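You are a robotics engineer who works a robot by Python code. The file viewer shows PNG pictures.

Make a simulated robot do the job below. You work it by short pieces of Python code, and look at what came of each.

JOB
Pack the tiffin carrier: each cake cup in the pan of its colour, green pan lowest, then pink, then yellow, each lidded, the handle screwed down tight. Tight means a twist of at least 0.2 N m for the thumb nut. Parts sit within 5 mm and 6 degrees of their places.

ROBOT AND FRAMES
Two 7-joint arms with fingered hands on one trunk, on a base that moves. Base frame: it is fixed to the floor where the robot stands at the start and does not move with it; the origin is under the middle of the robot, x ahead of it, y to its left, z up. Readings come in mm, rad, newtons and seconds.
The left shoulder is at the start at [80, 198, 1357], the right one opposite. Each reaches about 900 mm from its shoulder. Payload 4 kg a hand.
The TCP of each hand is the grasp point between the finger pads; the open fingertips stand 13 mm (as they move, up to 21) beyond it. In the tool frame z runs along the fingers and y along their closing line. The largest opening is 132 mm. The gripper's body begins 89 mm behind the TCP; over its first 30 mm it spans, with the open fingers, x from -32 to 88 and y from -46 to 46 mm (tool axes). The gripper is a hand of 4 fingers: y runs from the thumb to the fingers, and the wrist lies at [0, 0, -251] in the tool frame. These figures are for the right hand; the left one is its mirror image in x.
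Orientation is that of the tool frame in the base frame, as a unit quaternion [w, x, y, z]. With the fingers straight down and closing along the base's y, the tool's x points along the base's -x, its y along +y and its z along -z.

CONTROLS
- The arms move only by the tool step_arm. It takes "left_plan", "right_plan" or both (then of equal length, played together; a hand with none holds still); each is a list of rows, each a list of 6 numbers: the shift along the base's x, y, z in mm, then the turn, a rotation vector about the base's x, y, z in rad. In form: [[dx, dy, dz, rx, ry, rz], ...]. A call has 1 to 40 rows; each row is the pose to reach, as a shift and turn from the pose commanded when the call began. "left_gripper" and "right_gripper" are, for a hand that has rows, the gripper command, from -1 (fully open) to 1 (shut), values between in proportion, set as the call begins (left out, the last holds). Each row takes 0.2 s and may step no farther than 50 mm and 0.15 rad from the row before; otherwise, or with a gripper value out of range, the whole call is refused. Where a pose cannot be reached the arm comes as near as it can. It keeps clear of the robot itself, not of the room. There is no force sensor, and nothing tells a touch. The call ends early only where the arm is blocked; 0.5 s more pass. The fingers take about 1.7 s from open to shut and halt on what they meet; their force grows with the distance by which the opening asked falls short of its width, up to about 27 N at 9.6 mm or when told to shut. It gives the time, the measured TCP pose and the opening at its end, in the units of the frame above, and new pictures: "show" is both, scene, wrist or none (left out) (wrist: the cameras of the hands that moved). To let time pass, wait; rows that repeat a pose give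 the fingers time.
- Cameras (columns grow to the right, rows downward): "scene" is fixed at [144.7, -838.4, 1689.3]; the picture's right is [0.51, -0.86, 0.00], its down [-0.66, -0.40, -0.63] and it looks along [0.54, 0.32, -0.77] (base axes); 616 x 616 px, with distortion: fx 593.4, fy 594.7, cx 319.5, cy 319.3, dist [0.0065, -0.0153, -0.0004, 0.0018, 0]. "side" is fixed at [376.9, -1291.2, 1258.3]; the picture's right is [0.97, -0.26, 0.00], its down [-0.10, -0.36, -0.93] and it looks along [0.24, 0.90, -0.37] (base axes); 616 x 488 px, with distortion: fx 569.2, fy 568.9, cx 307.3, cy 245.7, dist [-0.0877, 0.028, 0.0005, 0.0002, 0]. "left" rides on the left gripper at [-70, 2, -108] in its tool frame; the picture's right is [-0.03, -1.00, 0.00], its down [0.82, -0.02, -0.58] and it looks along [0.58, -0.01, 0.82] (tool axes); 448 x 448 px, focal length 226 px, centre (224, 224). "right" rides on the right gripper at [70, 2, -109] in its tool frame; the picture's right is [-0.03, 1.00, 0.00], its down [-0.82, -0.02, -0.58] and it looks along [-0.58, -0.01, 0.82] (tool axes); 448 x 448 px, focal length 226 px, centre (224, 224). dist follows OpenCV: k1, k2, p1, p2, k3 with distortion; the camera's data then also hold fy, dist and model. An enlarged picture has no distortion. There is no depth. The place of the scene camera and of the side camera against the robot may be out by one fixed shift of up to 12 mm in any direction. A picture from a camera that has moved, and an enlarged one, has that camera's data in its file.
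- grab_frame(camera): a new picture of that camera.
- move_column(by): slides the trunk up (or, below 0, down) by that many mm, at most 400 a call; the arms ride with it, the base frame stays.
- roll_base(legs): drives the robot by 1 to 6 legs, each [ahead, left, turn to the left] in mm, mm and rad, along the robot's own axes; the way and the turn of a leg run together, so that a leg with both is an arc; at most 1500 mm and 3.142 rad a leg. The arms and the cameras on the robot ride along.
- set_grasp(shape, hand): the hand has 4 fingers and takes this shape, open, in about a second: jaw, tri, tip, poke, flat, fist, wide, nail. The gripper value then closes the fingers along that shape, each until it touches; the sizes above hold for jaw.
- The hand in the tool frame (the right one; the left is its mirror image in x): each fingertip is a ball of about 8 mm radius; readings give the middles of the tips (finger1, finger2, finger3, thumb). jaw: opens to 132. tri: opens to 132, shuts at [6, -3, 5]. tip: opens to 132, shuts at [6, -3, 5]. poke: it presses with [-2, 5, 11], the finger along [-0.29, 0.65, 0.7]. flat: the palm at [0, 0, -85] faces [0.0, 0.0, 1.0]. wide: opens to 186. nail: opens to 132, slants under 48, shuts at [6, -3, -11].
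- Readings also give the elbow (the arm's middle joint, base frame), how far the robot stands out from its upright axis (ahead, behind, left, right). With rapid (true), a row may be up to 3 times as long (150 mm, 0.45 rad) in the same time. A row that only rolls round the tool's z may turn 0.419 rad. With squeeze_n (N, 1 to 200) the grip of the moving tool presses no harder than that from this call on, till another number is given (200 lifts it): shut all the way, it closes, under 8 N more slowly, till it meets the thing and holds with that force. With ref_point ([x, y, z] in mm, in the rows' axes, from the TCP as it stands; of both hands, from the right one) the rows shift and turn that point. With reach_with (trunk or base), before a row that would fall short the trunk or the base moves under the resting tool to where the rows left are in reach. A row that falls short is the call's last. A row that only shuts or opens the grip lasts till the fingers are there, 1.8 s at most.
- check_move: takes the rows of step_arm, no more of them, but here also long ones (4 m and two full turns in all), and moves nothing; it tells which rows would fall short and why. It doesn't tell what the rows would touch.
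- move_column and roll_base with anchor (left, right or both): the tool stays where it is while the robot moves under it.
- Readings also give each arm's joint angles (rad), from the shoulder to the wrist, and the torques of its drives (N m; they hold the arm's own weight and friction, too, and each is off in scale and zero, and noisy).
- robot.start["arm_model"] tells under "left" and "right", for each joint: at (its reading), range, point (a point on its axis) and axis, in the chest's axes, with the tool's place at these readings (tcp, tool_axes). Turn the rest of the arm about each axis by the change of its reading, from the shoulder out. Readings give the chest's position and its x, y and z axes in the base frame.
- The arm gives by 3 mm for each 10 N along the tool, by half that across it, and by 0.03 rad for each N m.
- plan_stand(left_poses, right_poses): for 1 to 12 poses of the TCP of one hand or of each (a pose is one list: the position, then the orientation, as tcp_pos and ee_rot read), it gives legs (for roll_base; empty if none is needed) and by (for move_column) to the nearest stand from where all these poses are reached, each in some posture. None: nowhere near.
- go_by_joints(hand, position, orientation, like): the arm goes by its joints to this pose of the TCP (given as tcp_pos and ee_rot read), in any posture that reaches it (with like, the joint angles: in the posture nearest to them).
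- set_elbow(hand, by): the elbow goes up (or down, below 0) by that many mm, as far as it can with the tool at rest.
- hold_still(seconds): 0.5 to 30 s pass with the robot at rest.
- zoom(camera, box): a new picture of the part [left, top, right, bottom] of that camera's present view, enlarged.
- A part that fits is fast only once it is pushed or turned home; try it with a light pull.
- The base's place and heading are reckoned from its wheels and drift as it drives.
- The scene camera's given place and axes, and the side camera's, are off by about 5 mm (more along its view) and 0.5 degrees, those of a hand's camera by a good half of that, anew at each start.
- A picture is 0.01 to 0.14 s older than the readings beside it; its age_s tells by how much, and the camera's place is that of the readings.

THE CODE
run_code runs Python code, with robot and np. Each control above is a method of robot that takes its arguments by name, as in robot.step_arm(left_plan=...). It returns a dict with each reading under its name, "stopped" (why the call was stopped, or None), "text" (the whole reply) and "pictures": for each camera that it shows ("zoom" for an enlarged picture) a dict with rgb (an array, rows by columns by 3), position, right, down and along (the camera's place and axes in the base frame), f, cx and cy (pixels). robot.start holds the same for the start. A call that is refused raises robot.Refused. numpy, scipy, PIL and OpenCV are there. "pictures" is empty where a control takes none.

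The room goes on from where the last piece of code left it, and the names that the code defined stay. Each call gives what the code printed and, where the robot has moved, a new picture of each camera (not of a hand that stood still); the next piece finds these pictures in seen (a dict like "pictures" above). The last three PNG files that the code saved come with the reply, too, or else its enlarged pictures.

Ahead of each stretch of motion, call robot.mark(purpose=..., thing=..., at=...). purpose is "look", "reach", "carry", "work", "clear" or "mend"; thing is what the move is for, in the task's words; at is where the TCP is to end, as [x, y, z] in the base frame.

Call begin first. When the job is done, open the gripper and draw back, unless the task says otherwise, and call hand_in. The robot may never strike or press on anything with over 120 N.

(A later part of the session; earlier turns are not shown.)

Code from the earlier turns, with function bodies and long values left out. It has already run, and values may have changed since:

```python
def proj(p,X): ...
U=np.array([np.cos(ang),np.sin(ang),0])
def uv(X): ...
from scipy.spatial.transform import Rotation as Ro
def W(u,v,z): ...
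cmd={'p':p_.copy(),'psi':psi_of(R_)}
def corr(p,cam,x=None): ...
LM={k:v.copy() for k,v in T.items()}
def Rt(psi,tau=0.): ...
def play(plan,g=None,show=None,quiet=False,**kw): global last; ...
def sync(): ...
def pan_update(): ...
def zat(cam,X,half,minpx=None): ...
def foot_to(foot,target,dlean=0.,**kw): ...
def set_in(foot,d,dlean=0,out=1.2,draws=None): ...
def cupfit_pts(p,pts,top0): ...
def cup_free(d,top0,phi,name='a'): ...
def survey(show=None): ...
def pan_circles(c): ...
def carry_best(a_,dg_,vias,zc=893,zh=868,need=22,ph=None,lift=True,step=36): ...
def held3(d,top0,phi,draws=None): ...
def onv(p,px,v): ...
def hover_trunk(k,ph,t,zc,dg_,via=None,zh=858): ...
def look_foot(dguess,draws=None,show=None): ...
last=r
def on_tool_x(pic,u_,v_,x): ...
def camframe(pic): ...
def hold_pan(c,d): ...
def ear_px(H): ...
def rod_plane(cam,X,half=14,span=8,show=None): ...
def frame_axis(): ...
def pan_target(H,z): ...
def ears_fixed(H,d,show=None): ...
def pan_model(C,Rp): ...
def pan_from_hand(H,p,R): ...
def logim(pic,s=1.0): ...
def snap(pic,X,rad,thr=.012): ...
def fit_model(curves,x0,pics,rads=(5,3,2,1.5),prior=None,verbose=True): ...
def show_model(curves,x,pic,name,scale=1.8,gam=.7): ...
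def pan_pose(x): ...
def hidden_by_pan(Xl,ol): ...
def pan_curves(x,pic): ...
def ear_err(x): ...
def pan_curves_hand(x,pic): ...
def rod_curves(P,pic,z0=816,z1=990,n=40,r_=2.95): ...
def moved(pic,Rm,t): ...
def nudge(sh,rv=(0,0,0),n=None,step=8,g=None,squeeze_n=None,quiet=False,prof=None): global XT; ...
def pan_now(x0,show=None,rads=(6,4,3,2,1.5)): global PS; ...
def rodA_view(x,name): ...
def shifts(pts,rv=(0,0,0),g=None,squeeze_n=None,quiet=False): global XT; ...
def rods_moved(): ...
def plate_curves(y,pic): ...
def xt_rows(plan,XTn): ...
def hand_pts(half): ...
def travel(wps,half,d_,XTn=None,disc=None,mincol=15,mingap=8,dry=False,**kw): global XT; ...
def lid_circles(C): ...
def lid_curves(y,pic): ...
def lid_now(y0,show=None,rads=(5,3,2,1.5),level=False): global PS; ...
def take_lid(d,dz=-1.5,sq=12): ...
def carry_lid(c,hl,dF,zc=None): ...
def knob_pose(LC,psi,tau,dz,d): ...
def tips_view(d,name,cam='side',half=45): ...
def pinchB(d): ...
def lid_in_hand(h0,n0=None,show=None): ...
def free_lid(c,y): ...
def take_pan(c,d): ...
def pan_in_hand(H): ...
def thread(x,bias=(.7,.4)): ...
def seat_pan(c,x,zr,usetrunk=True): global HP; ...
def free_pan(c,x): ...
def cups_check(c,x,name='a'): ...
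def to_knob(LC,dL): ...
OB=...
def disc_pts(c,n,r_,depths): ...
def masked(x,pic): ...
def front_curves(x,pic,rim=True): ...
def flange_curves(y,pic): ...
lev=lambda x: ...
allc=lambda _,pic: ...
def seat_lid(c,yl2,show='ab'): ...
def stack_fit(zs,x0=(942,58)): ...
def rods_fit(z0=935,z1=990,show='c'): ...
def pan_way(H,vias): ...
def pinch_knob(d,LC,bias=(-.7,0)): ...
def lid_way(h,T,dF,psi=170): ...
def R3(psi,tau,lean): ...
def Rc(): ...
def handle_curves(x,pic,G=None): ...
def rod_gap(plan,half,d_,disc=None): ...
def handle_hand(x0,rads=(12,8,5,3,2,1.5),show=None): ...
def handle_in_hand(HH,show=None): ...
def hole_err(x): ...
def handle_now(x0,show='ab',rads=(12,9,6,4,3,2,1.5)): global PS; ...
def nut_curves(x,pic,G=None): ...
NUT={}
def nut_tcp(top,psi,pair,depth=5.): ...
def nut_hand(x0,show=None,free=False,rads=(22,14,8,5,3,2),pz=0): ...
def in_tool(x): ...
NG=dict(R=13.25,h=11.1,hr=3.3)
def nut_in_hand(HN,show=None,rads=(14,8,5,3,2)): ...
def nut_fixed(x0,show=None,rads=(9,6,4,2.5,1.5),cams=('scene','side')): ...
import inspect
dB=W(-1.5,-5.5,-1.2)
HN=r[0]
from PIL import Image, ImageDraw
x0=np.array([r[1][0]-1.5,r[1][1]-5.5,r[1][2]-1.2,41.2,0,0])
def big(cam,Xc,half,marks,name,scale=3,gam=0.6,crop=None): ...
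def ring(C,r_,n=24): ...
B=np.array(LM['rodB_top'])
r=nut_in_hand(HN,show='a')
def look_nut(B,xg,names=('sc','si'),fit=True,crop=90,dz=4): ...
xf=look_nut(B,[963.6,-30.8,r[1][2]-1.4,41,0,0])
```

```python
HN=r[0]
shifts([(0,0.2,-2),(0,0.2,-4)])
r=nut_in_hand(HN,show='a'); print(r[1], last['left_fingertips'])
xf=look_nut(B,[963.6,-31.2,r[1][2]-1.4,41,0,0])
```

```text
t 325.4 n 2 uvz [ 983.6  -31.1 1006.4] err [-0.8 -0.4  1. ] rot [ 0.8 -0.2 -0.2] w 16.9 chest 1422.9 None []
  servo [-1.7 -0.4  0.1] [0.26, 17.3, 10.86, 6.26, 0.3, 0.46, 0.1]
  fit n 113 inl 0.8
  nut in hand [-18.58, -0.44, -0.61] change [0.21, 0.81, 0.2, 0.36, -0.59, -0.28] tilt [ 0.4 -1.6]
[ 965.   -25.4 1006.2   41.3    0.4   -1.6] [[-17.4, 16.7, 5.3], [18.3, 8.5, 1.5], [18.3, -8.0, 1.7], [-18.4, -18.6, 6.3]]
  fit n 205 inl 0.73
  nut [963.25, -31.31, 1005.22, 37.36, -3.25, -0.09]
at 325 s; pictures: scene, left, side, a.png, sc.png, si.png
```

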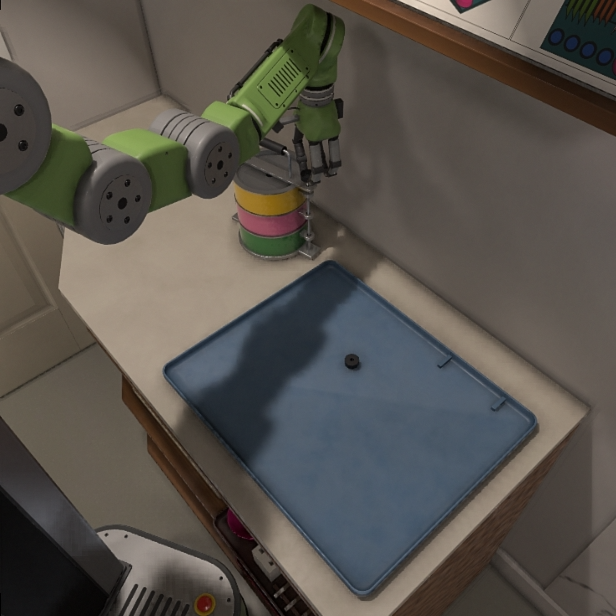

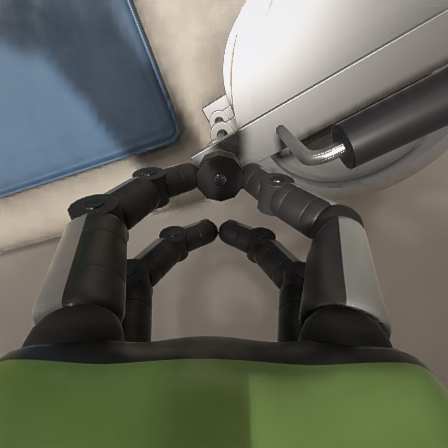

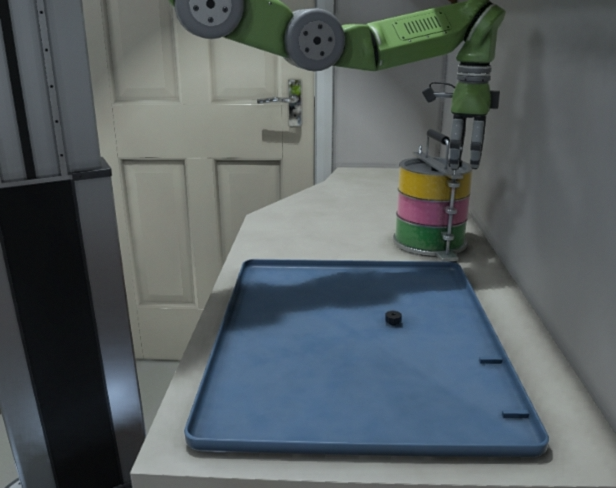

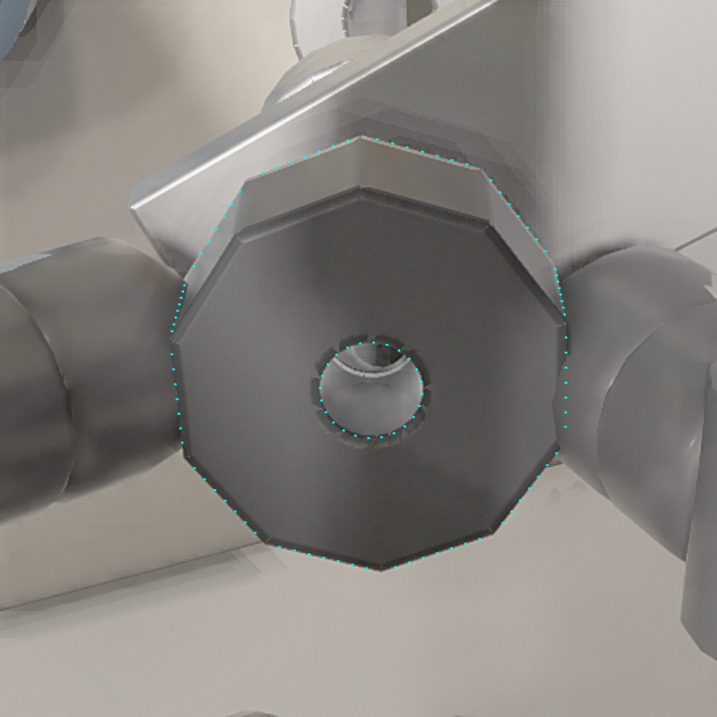

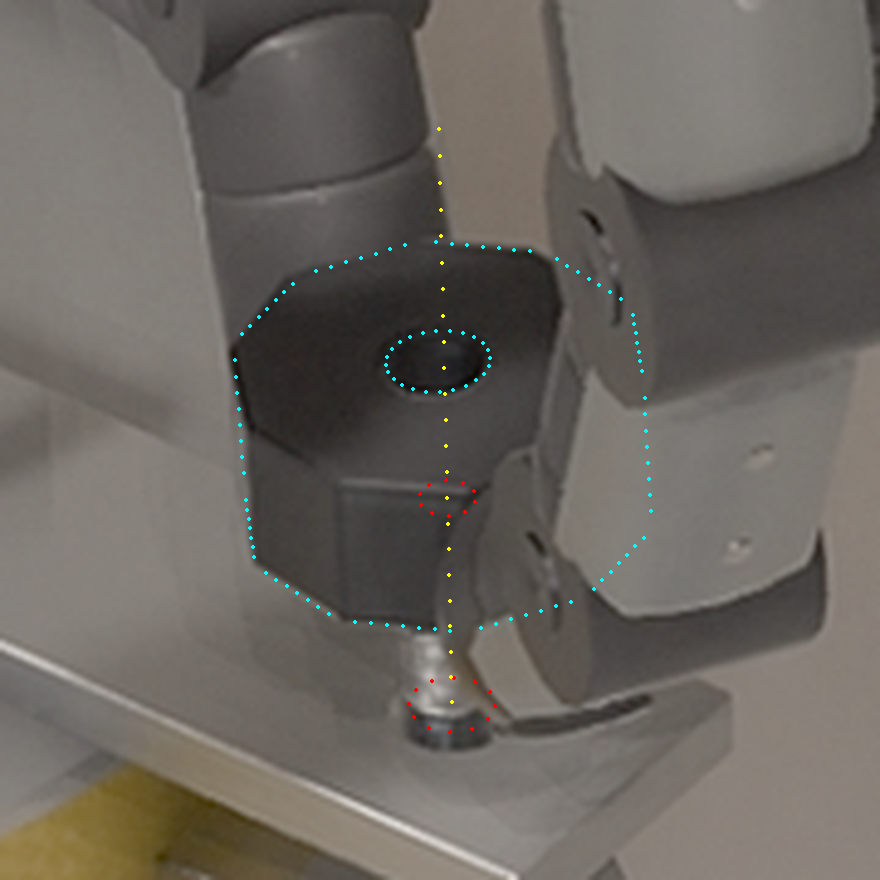

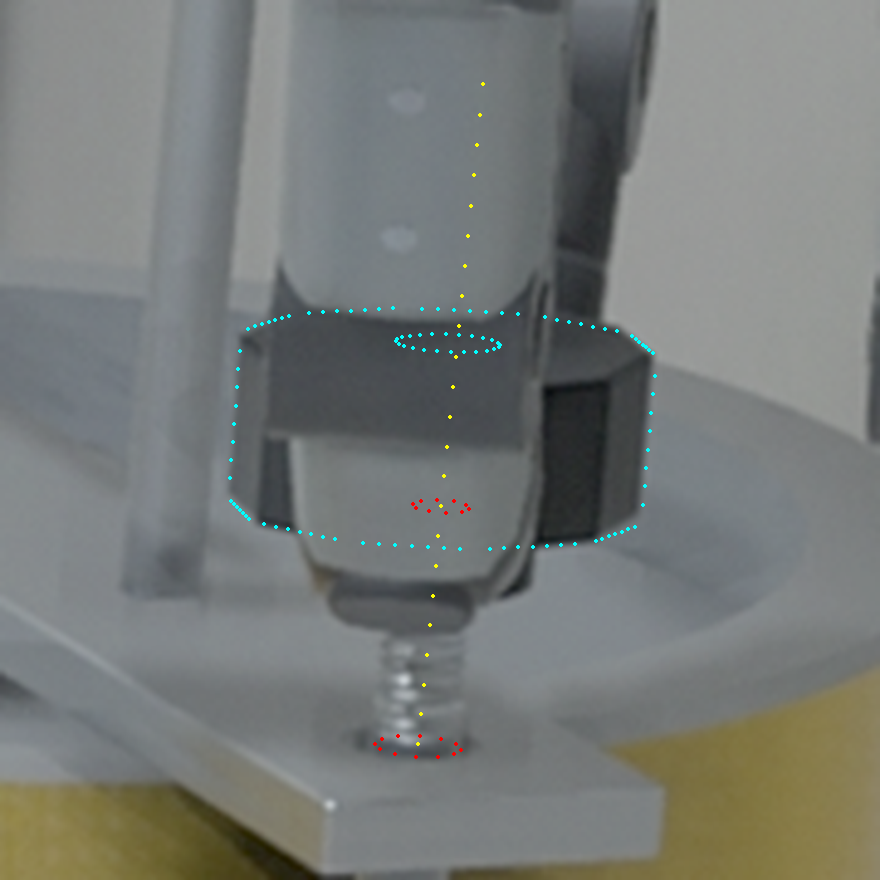

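```python
def gap_at(rod,pair,psi,half,ztop,depth=5.):
    p_=nut_tcp(np.r_[rod[:2],ztop],psi,pair,depth);Hs=hand_pts(half);X=p_+Hs[:,:3]@Rt(psi).T
    best=(1e9,'')
    for k,(c_,r_,zt) in OB.items():
        if not (k.startswith('post') or k.startswith('grip')): continue
        a=np.hypot(*(X[:,:2]-c_[:2]).T)-r_;b=X[:,2]-zt
        g_=(np.where((a<0)&(b<0),np.maximum(a,b),np.hypot(np.maximum(a,0),np.maximum(b,0)))-Hs[:,3]).min()
        best=min(best,(round(float(g_),1),k))
    return best, round(float((1069-X@U-Hs[:,3]).min()))
print(OB['grip0'],uv(OB['grip0'][0]),uv(OB['post-1'][0]))
for psi in (175,170,165,160,155,150,140,104,60,50,45,40):
    print(psi,[gap_at(B,'A',psi,h,zt) for h in (19,26) for zt in (1005,994)])
```

```text
[array([ 912.3, -268.1,  978.2]), 8.8, 1041] [950.7  18.6 978.2] [953.1   8.9 978.2]
175 [((-0.0, 'grip0'), 22), ((-0.7, 'grip0'), 22), ((-0.8, 'grip0'), 22), ((-1.0, 'grip0'), 22)]
170 [((3.6, 'grip0'), 23), ((3.2, 'grip0'), 23), ((3.1, 'grip0'), 23), ((3.1, 'grip0'), 23)]
165 [((7.1, 'post-1'), 24), ((7.1, 'grip0'), 24), ((7.1, 'grip0'), 24), ((7.1, 'grip0'), 24)]
160 [((10.1, 'post-1'), 26), ((10.1, 'post-1'), 26), ((10.1, 'post-1'), 26), ((10.1, 'post-1'), 26)]
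155 [((13.0, 'post-1'), 28), ((13.0, 'post-1'), 28), ((13.0, 'post-1'), 28), ((13.0, 'post-1'), 28)]
150 [((15.7, 'post-1'), 30), ((15.7, 'post-1'), 30), ((15.7, 'post-1'), 30), ((15.7, 'post-1'), 30)]
140 [((20.3, 'post-1'), 37), ((20.3, 'post-1'), 37), ((20.4, 'post-1'), 36), ((20.4, 'post-1'), 36)]
104 [((31.6, 'post-1'), 43), ((31.6, 'post-1'), 43), ((34.8, 'post-1'), 39), ((34.8, 'post-1'), 39)]
60 [((15.6, 'post-1'), 56), ((15.6, 'post-1'), 56), ((15.6, 'post-1'), 53), ((15.6, 'post-1'), 53)]
50 [((10.1, 'post-1'), 51), ((10.1, 'post-1'), 51), ((10.1, 'post-1'), 51), ((10.1, 'post-1'), 51)]
45 [((7.0, 'post-1'), 48), ((7.0, 'post-1'), 48), ((7.0, 'post-1'), 48), ((7.0, 'post-1'), 48)]
40 [((3.8, 'grip0'), 44), ((3.5, 'grip0'), 44), ((3.4, 'grip0'), 44), ((3.4, 'grip0'), 44)]
at 325 s; pictures: none, as the robot has not moved
```

```python
HN=r[0]
def orbit(dpsi,dz,ref,n=None,g=None,squeeze_n=None,rapid=False,pre=0.,prof=None,dxy=(0,0),quiet=False):
    """turn the hand about the vertical through the tool point ref; pre: sink made in the first row"""
    n=n or int(np.ceil(abs(np.radians(dpsi))/(0.44 if rapid else 0.148)))
    f=np.arange(1,n+1)/n if prof is None else np.array(prof,float)
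    rp=Rc()@np.array(ref,float); rp[2]=0
    rows=[[*(W(dxy[0],dxy[1],0)*a)[:2],pre+dz*a,0.,0.,np.radians(dpsi)*a] for a in f]
    rows=[[float(v) for v in w] for w in rows]
    Rz=Ro.from_rotvec([0,0,np.radians(dpsi)]).as_matrix()
    pe=cmd['p']+rp-Rz@rp+np.array(rows[-1][:3])
    ex={'ref_point':[float(v) for v in rp]}
    if squeeze_n is not None: ex['squeeze_n']=squeeze_n
    if rapid: ex['rapid']=True
    r_=play((rows,np.r_[pe,cmd['psi']+dpsi,cmd['tau']]),g=g,quiet=quiet,**ex);e=sync()
    if not quiet: print('  servo',e,r_['left_joint torques'],r_['left_fingertips'])
    return r_
robot.mark(purpose='work',thing='first thumb nut',at=[float(v) for v in nut_tcp(np.r_[B[:2],1004],46.7,'A')-dB])
orbit(-117,-0.8,HN[0],pre=-0.8)
r=nut_in_hand(HN,show='a'); print(r[1])
xf=look_nut(B,[963.4,-31.2,r[1][2]-1.2,r[1][3],0,0])
```

```text
t 328.6 n 14 uvz [ 953.1  -38.6 1005.1] err [1.2 0.1 1.2] rot [-0.7 -0.3  0.1] w 17.8 chest 1422.9 None []
  servo [ 1.9 -0.3 -0.2] [0.38, 16.1, 11.78, 6.66, 0.04, 0.07, 0.04] [[-17.4, 16.7, 5.3], [18.3, 8.5, 1.5], [18.3, -8.0, 1.7], [-18.1, -18.7, 5.2]]
  fit n 113 inl 0.76
  nut in hand [-18.43, 0.06, -0.79] change [-0.47, 0.23, 0.17, -0.23, 1.43, -1.37] tilt [-0.3 -0.6]
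[ 966.3  -25.4 1004.4  -75.5   -0.3   -0.6]
  fit n 203 inl 0.74
  nut [963.11, -30.66, 1002.94, -76.54, -3.32, 0.87]
at 329 s; pictures: scene, left, side, a.png, sc.png, si.png
```

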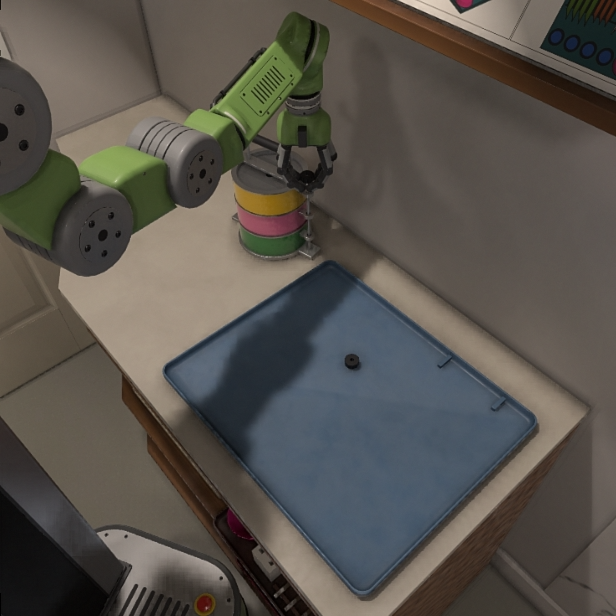

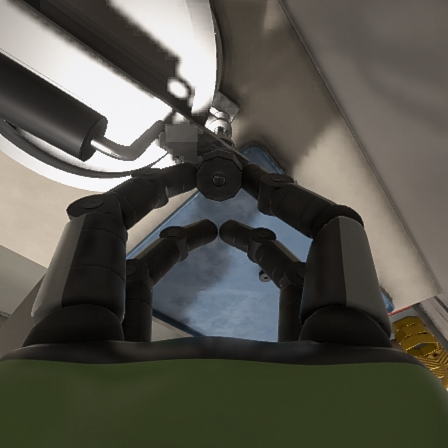

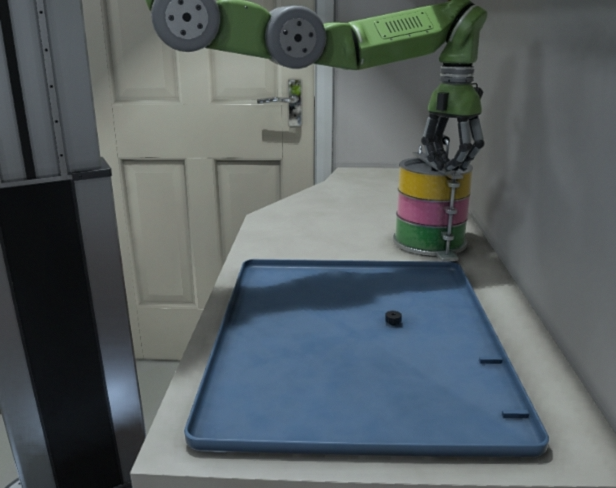

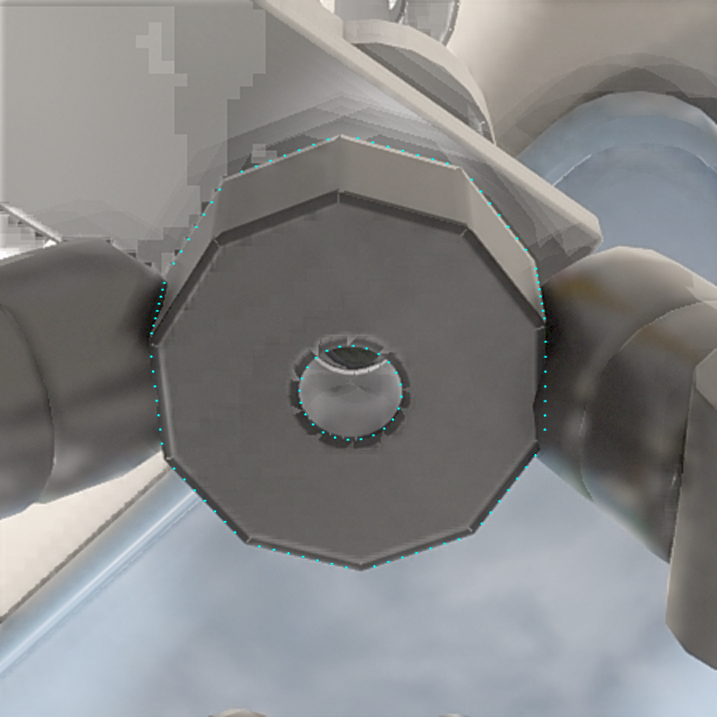

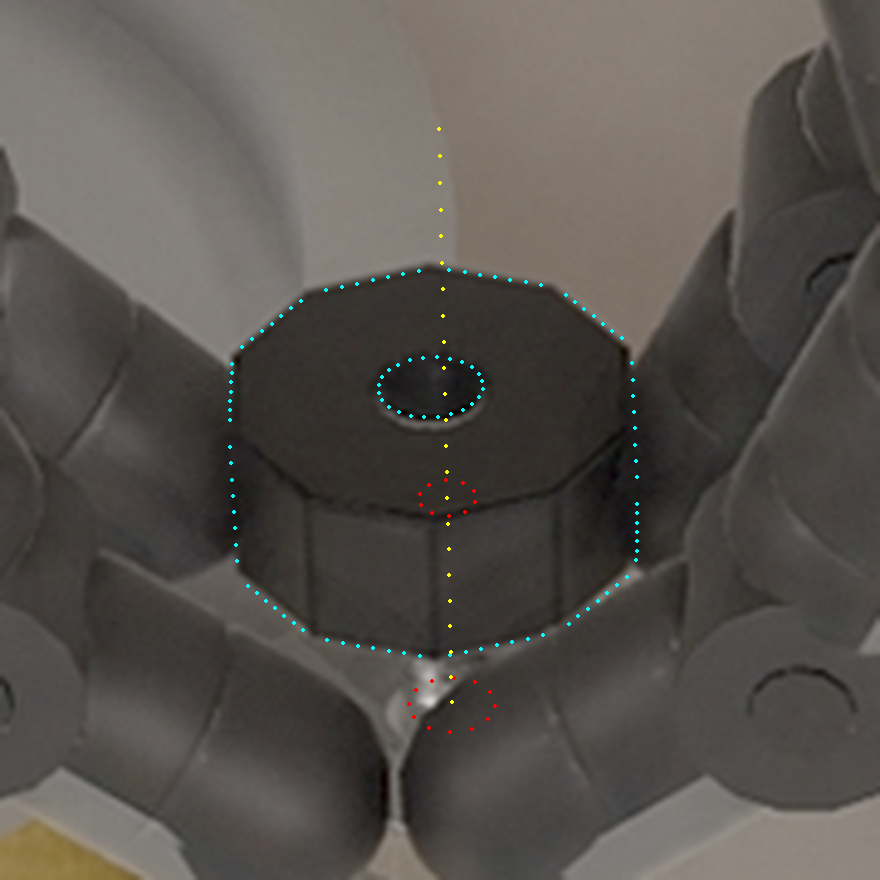

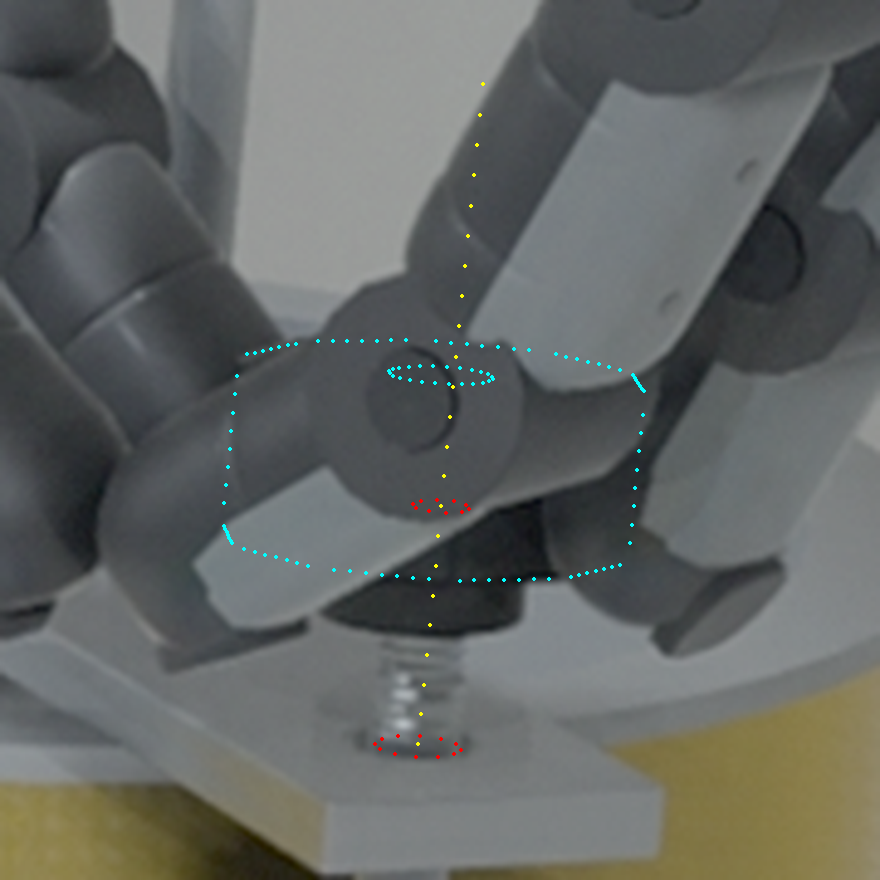

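```python
HN=r[0]
def refpics():
    return {c:corr(zat(c,B+[0,0,4],32),c) for c in ('scene','side')}
P0=refpics()
shifts([(0,0,-1),(0,0,-2.0)])
r=nut_in_hand(HN,show='a'); print(r[1], last['left_fingertips'])
xf=look_nut(B,[963.2,-30.9,r[1][2]-1.4,r[1][3],0,0])
```

```text
t 329.5 n 2 uvz [ 953.8  -40.  1002.9] err [ 0.  -1.1  1.2] rot [-0.9 -0.3  0.3] w 17.8 chest 1422.9 None []
  servo [-1.3  0.6 -2.1] [0.71, 16.02, 11.77, 7.2, 0.01, 0.04, 0.08]
  fit n 113 inl 0.83
  nut in hand [-18.58, 0.13, -0.92] change [0.05, 0.16, 0.13, 0.12, -0.72, 0.94] tilt [-1.   0.3]
[ 965.   -24.6 1000.4  -75.2   -1.     0.3] [[-17.4, 16.7, 5.3], [18.3, 8.5, 1.5], [18.3, -8.0, 1.7], [-18.1, -18.7, 5.2]]
  fit n 196 inl 0.68
  nut [966.51, -26.32, 997.56, -77.19, -0.31, 2.56]
at 329 s; pictures: scene, side, a.png, sc.png, si.png
```

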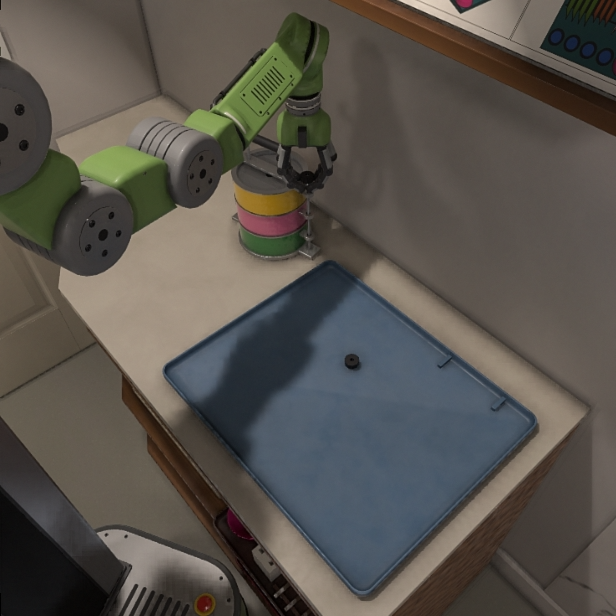

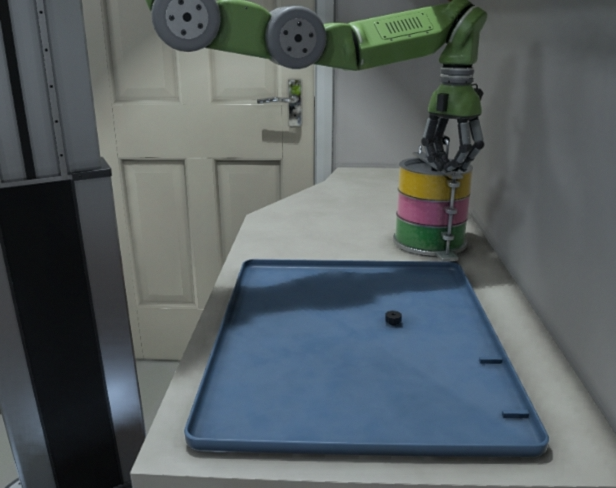

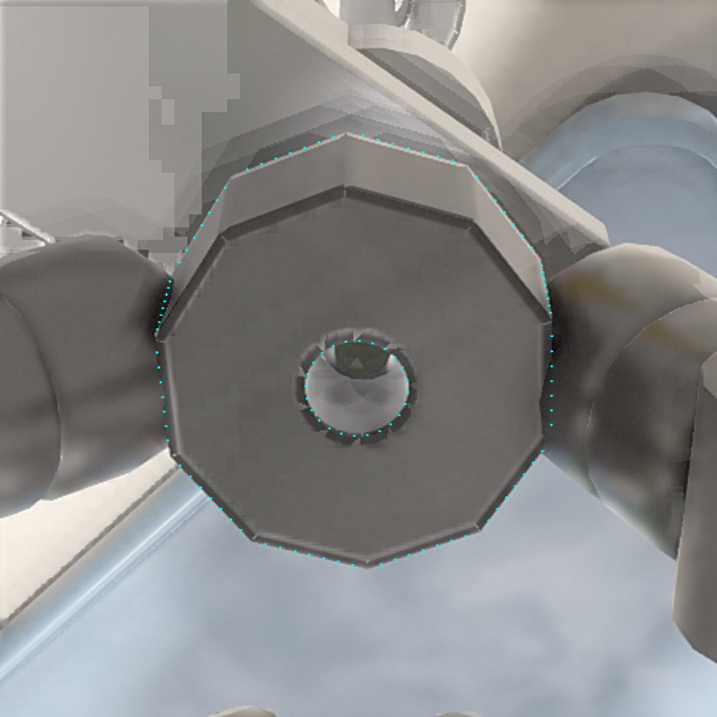

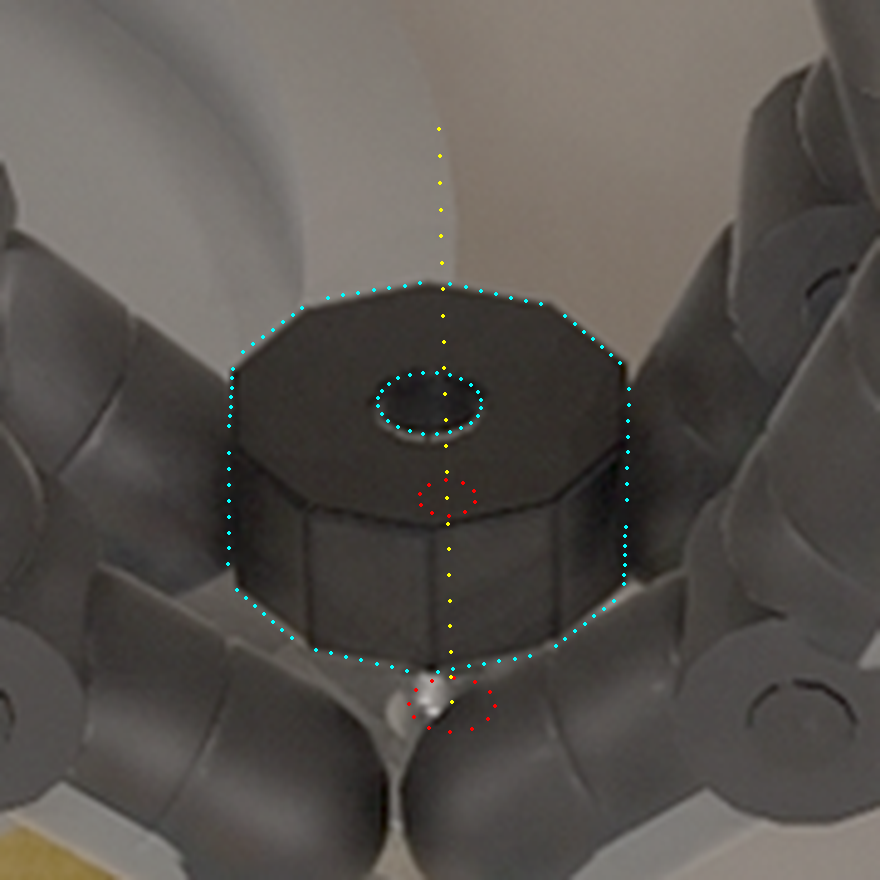

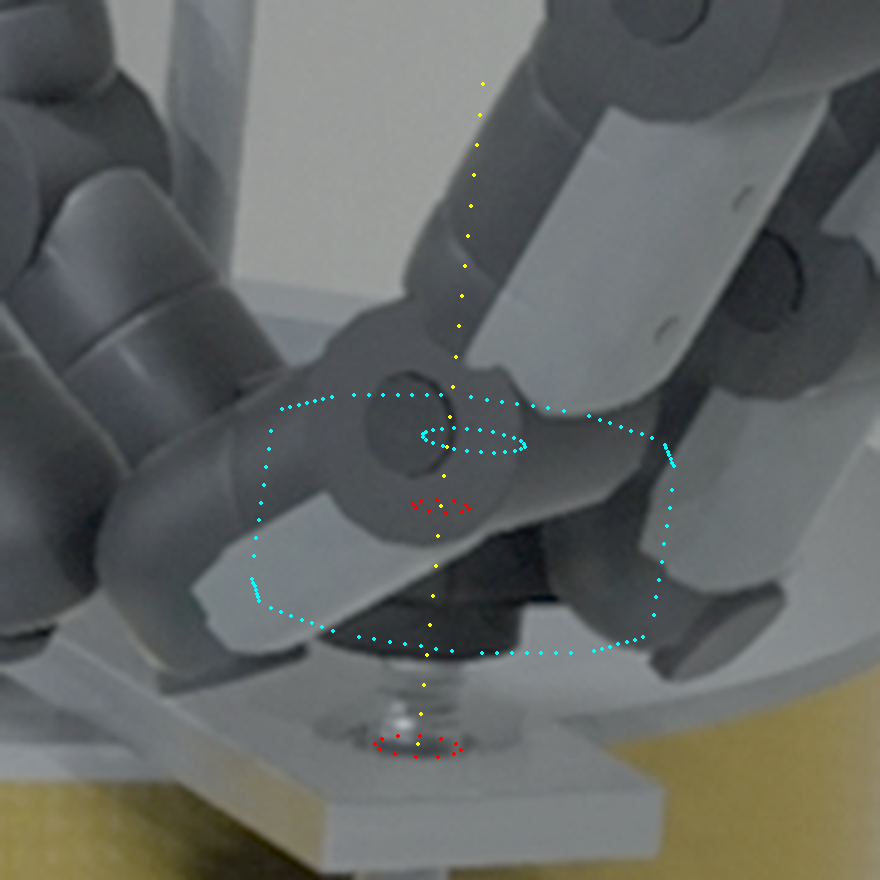

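```python
HN=r[0]
RB=np.array([963.15,-30.75])
def nut_z(rod_uv,z0,yaw0,show=None,cam='scene',rads=(9,6,4,2.5,1.5)):
    x0=np.array([*rod_uv,z0,yaw0,0,0]);pic=corr(zat(cam,W(*x0[:3])-[0,0,8],30),cam)
    x=fit_model(nut_curves,x0,[pic],rads=rads,prior=lambda x:np.r_[(x[4:6]-x0[4:6])*30,(x[3]-x0[3])*.2,((x[0]-x0[0])*.628+(x[1]-x0[1])*.779)*100])
    return x
print(nut_z(RB,1001.3,-76).round(2))
shifts([(0,0,-1.5),(0,0,-3.0)])
r=nut_in_hand(HN,show='a'); print(r[1], last['left_fingertips'])
xf=nut_z(RB,999.,-76);print(xf.round(2))
look_nut(B,xf,fit=False)
```

```text
fit n 114 inl 0.65
[ 963.1  -30.7 1001.7  -87.6   -0.     0. ]
t 330.4 n 2 uvz [953.4 -38.9 999.8] err [ 1.  -0.6  3.2] rot [-0.9 -0.3  0.3] w 17.9 chest 1422.9 None []
  servo [ 0.9 -0.1  1.5] [1.16, 14.91, 11.57, 6.78, -0.25, 0.17, -0.01]
  fit n 113 inl 0.78
  nut in hand [-18.47, 0.02, -1.04] change [0.01, -0.15, 0.12, -0.11, 0.95, -0.19] tilt [-0.2  0.1]
[966.  -24.9 999.  -75.4  -0.2   0.1] [[-17.4, 16.7, 5.3], [18.3, 8.5, 1.5], [18.3, -8.0, 1.7], [-18.1, -18.7, 5.2]]
  fit n 114 inl 0.72
[963.6 -31.1 998.4 -87.6  -0.    0. ]
at 330 s; pictures: scene, side, a.png, sc.png, si.png
```

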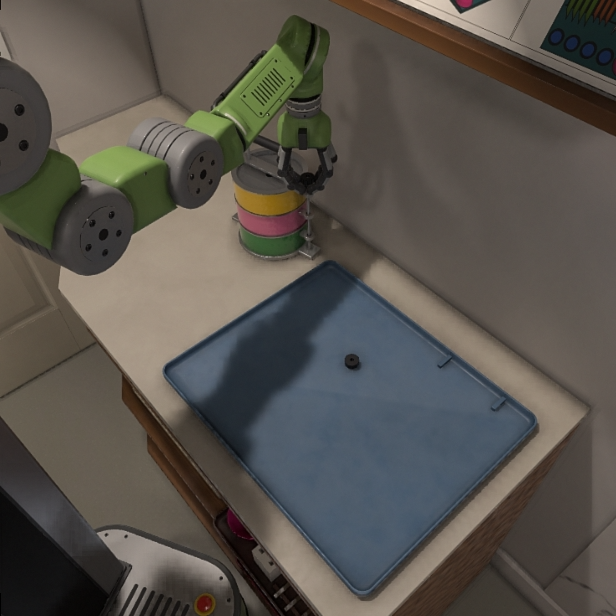

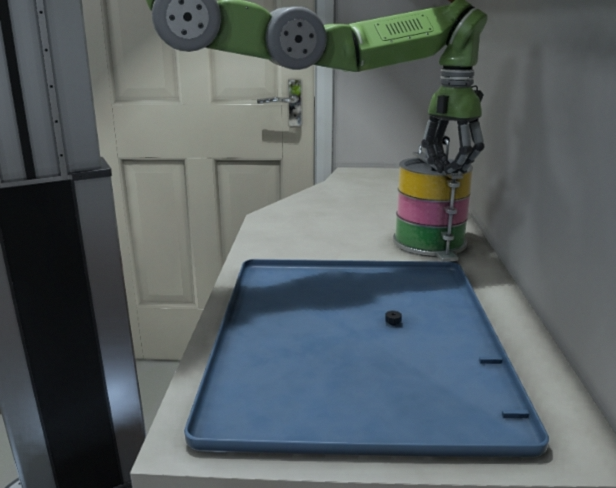

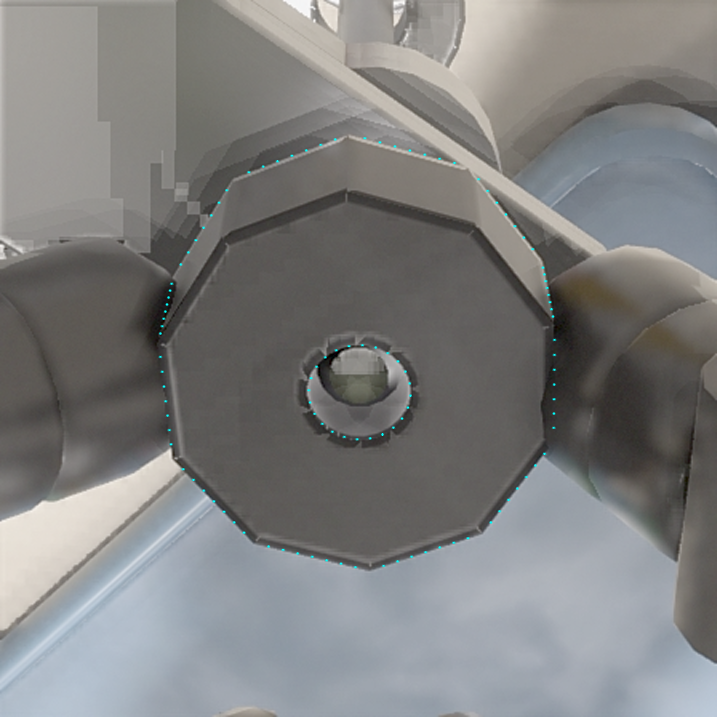

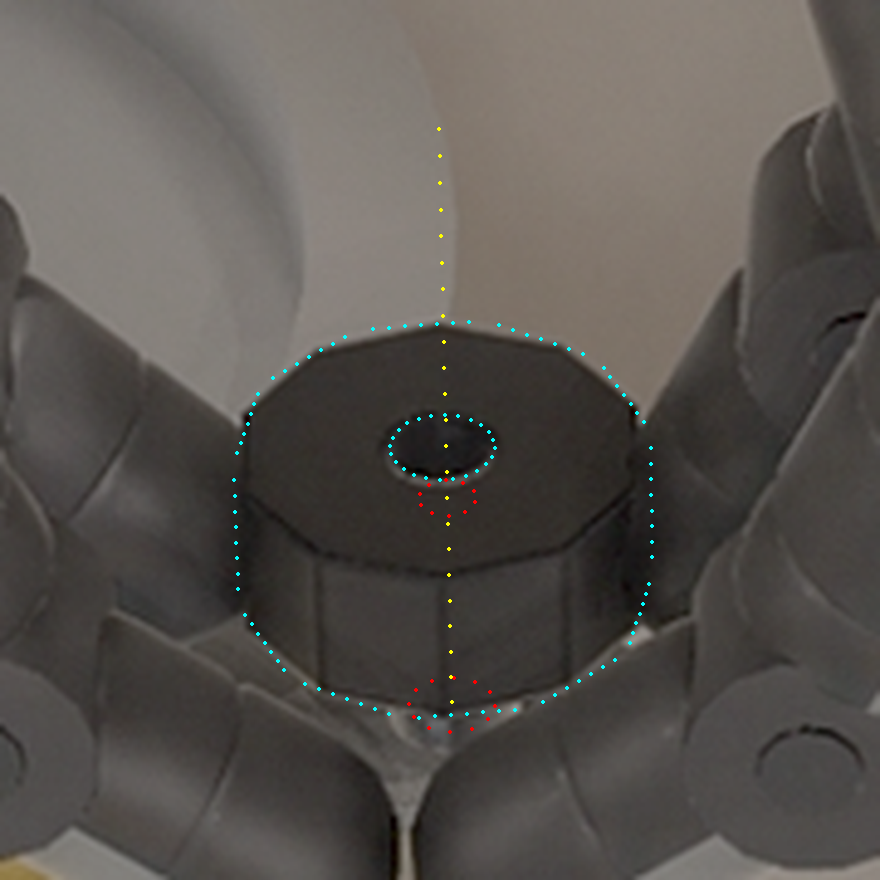

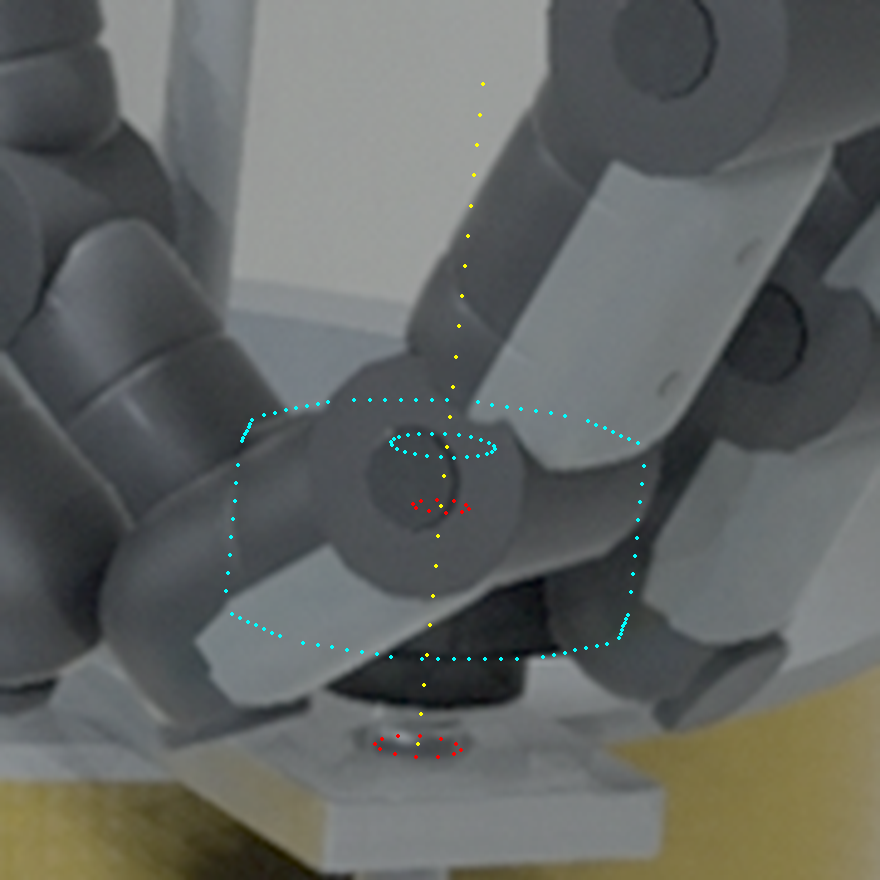

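```python
HN=r[0]
shifts([(-0.2,0,-1.5),(-0.2,0,-3.0)])
r=nut_in_hand(HN,show='a'); print(r[1], last['left_fingertips'])
xf=np.r_[963.4,-31,995.5,-76,0,0]
look_nut(B,xf,fit=False)
```

```text
t 331.3 n 2 uvz [952.9 -37.1 998.5] err [-0.4  1.3  3.4] rot [-0.7 -0.4  0.2] w 18.1 chest 1423.0 None []
  servo [0.8 0.1 3.1] [1.58, 13.07, 9.9, 5.82, -0.44, 0.04, 0.07]
  fit n 113 inl 0.81
  nut in hand [-18.6, -0.21, -1.67] change [0.25, -0.05, 0.64, 0.19, -0.3, 0.15] tilt [-0.4  0.1]
[966.9 -24.8 999.8 -75.3  -0.4   0.1] [[-17.4, 16.7, 5.3], [18.3, 8.5, 1.5], [18.3, -8.0, 1.7], [-18.1, -18.7, 5.2]]
at 331 s; pictures: scene, side, a.png, sc.png, si.png
```

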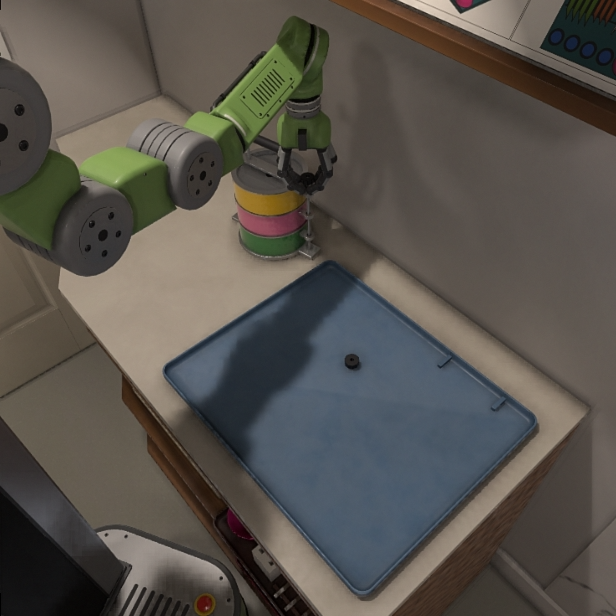

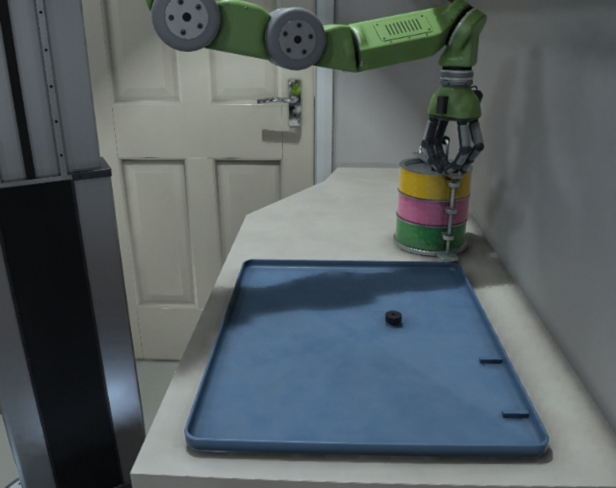

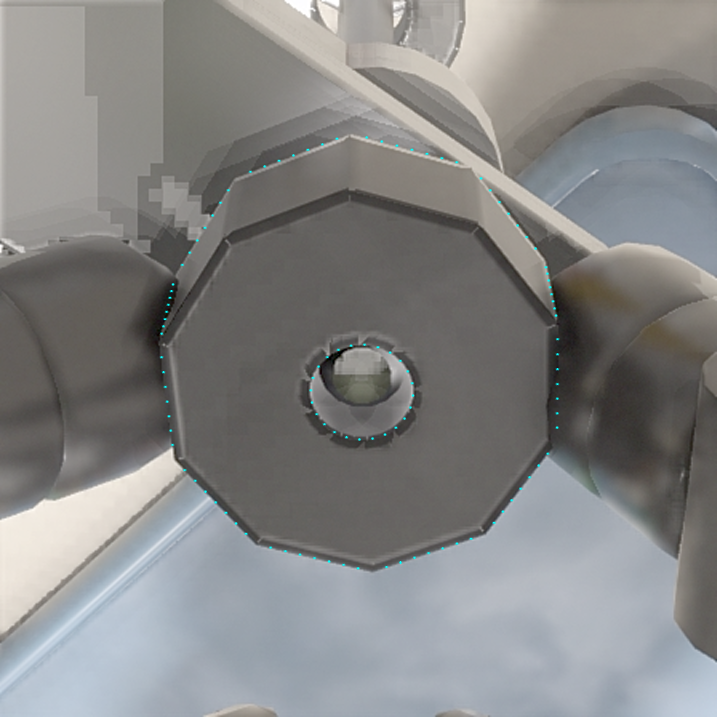

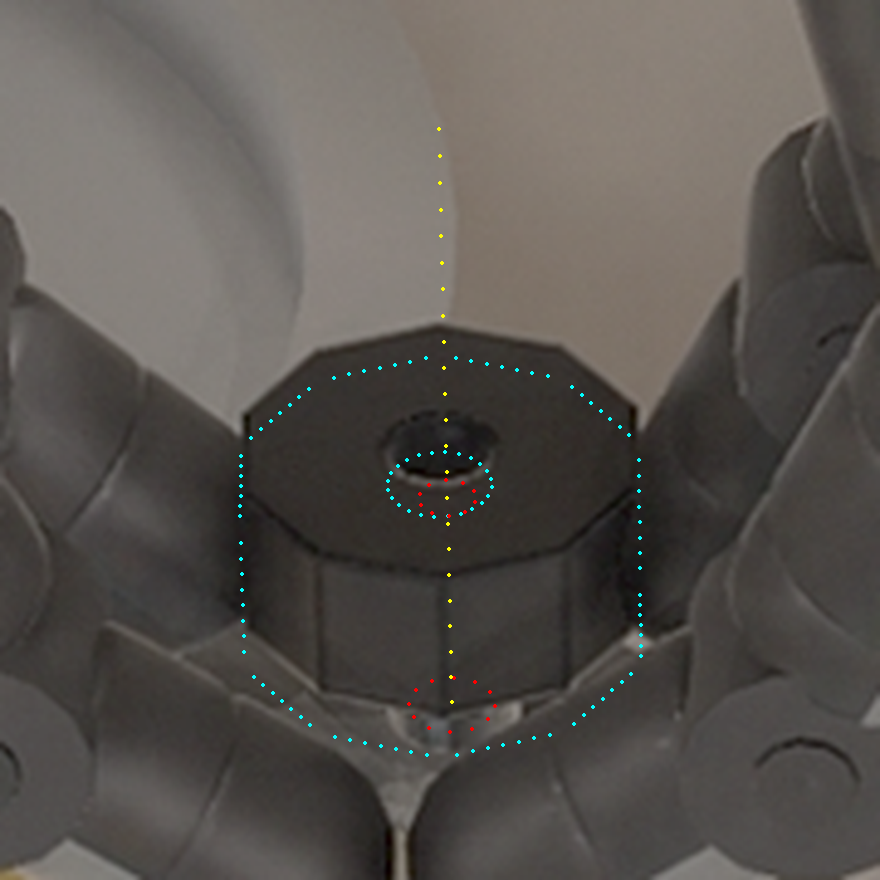

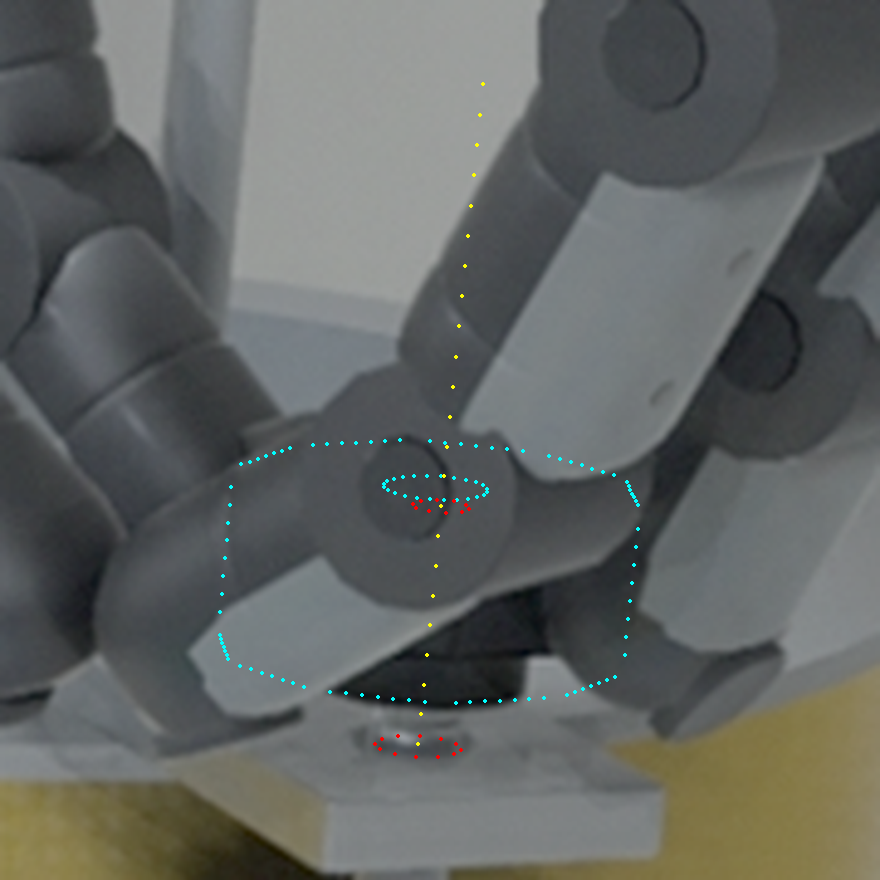

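```python
HN=r[0]
def orbit_seq(seq,ref,g=None,squeeze_n=None,rapid=False,quiet=False):
    """seq: rows of (turn in degrees, du, dv, dz), all from the start of the call"""
    rp=Rc()@np.array(ref,float); rp[2]=0
    rows=[[float(v) for v in (*W(du,dv,dz),0.,0.,np.radians(a))] for a,du,dv,dz in seq]
    Rz=Ro.from_rotvec(rows[-1][3:]).as_matrix()
    pe=cmd['p']+rp-Rz@rp+np.array(rows[-1][:3])
    ex={'ref_point':[float(v) for v in rp]}
    if squeeze_n is not None: ex['squeeze_n']=squeeze_n
    if rapid: ex['rapid']=True
    r_=play((rows,np.r_[pe,cmd['psi']+seq[-1][0],cmd['tau']]),g=g,quiet=quiet,**ex);e=sync()
    if not quiet: print('  servo',e,r_['left_joint torques'],r_['left_fingertips'],'psi',cmd['psi'])
    return r_
print(cmd)
robot.mark(purpose='work',thing='first thumb nut',at=[float(v) for v in cmd['p']])
a1=113.0
seq=[(a1*i/14,0,0,min(1.5,0.5*i)) for i in range(1,15)]+[(a1-a1*i/14,0,0,1.5-1.0*i/14) for i in range(1,15)]
orbit_seq(seq,HN[0])
r=nut_in_hand(HN,show='a'); print(r[1])
look_nut(B,np.r_[963.4,-31,998.4,-76,0,0],fit=False)
```

```text
{'p': array([ 898.4, -323.4,  998.2]), 'psi': np.float64(46.69999999999999), 'tau': np.float64(0.0), 'lean': np.float64(0.0)}
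t 337.4 n 28 uvz [950.  -41.3 997. ] err [-4.1 -3.1 -1.7] rot [-0.7 -0.3  0.1] w 16.5 chest 1423.3 None []
  servo [-3.3 -1.9 -2.3] [2.56, 18.11, 13.69, 8.58, -1.04, -1.53, -0.02] [[-17.4, 16.7, 5.3], [17.7, 7.7, 3.0], [17.9, -7.8, 3.4], [-18.3, -17.1, 5.2]] psi 46.69999999999999
  fit n 74 inl 0.62
  nut in hand [-18.63, -0.39, -3.54] change [0.14, -0.08, 1.87, 3.5, 14.03, -4.56] tilt [13.6 -4.4]
[963.8 -26.8 999.8 -71.8  13.6  -4.4]
at 337 s; pictures: scene, left, side, a.png, sc.png, si.png
```

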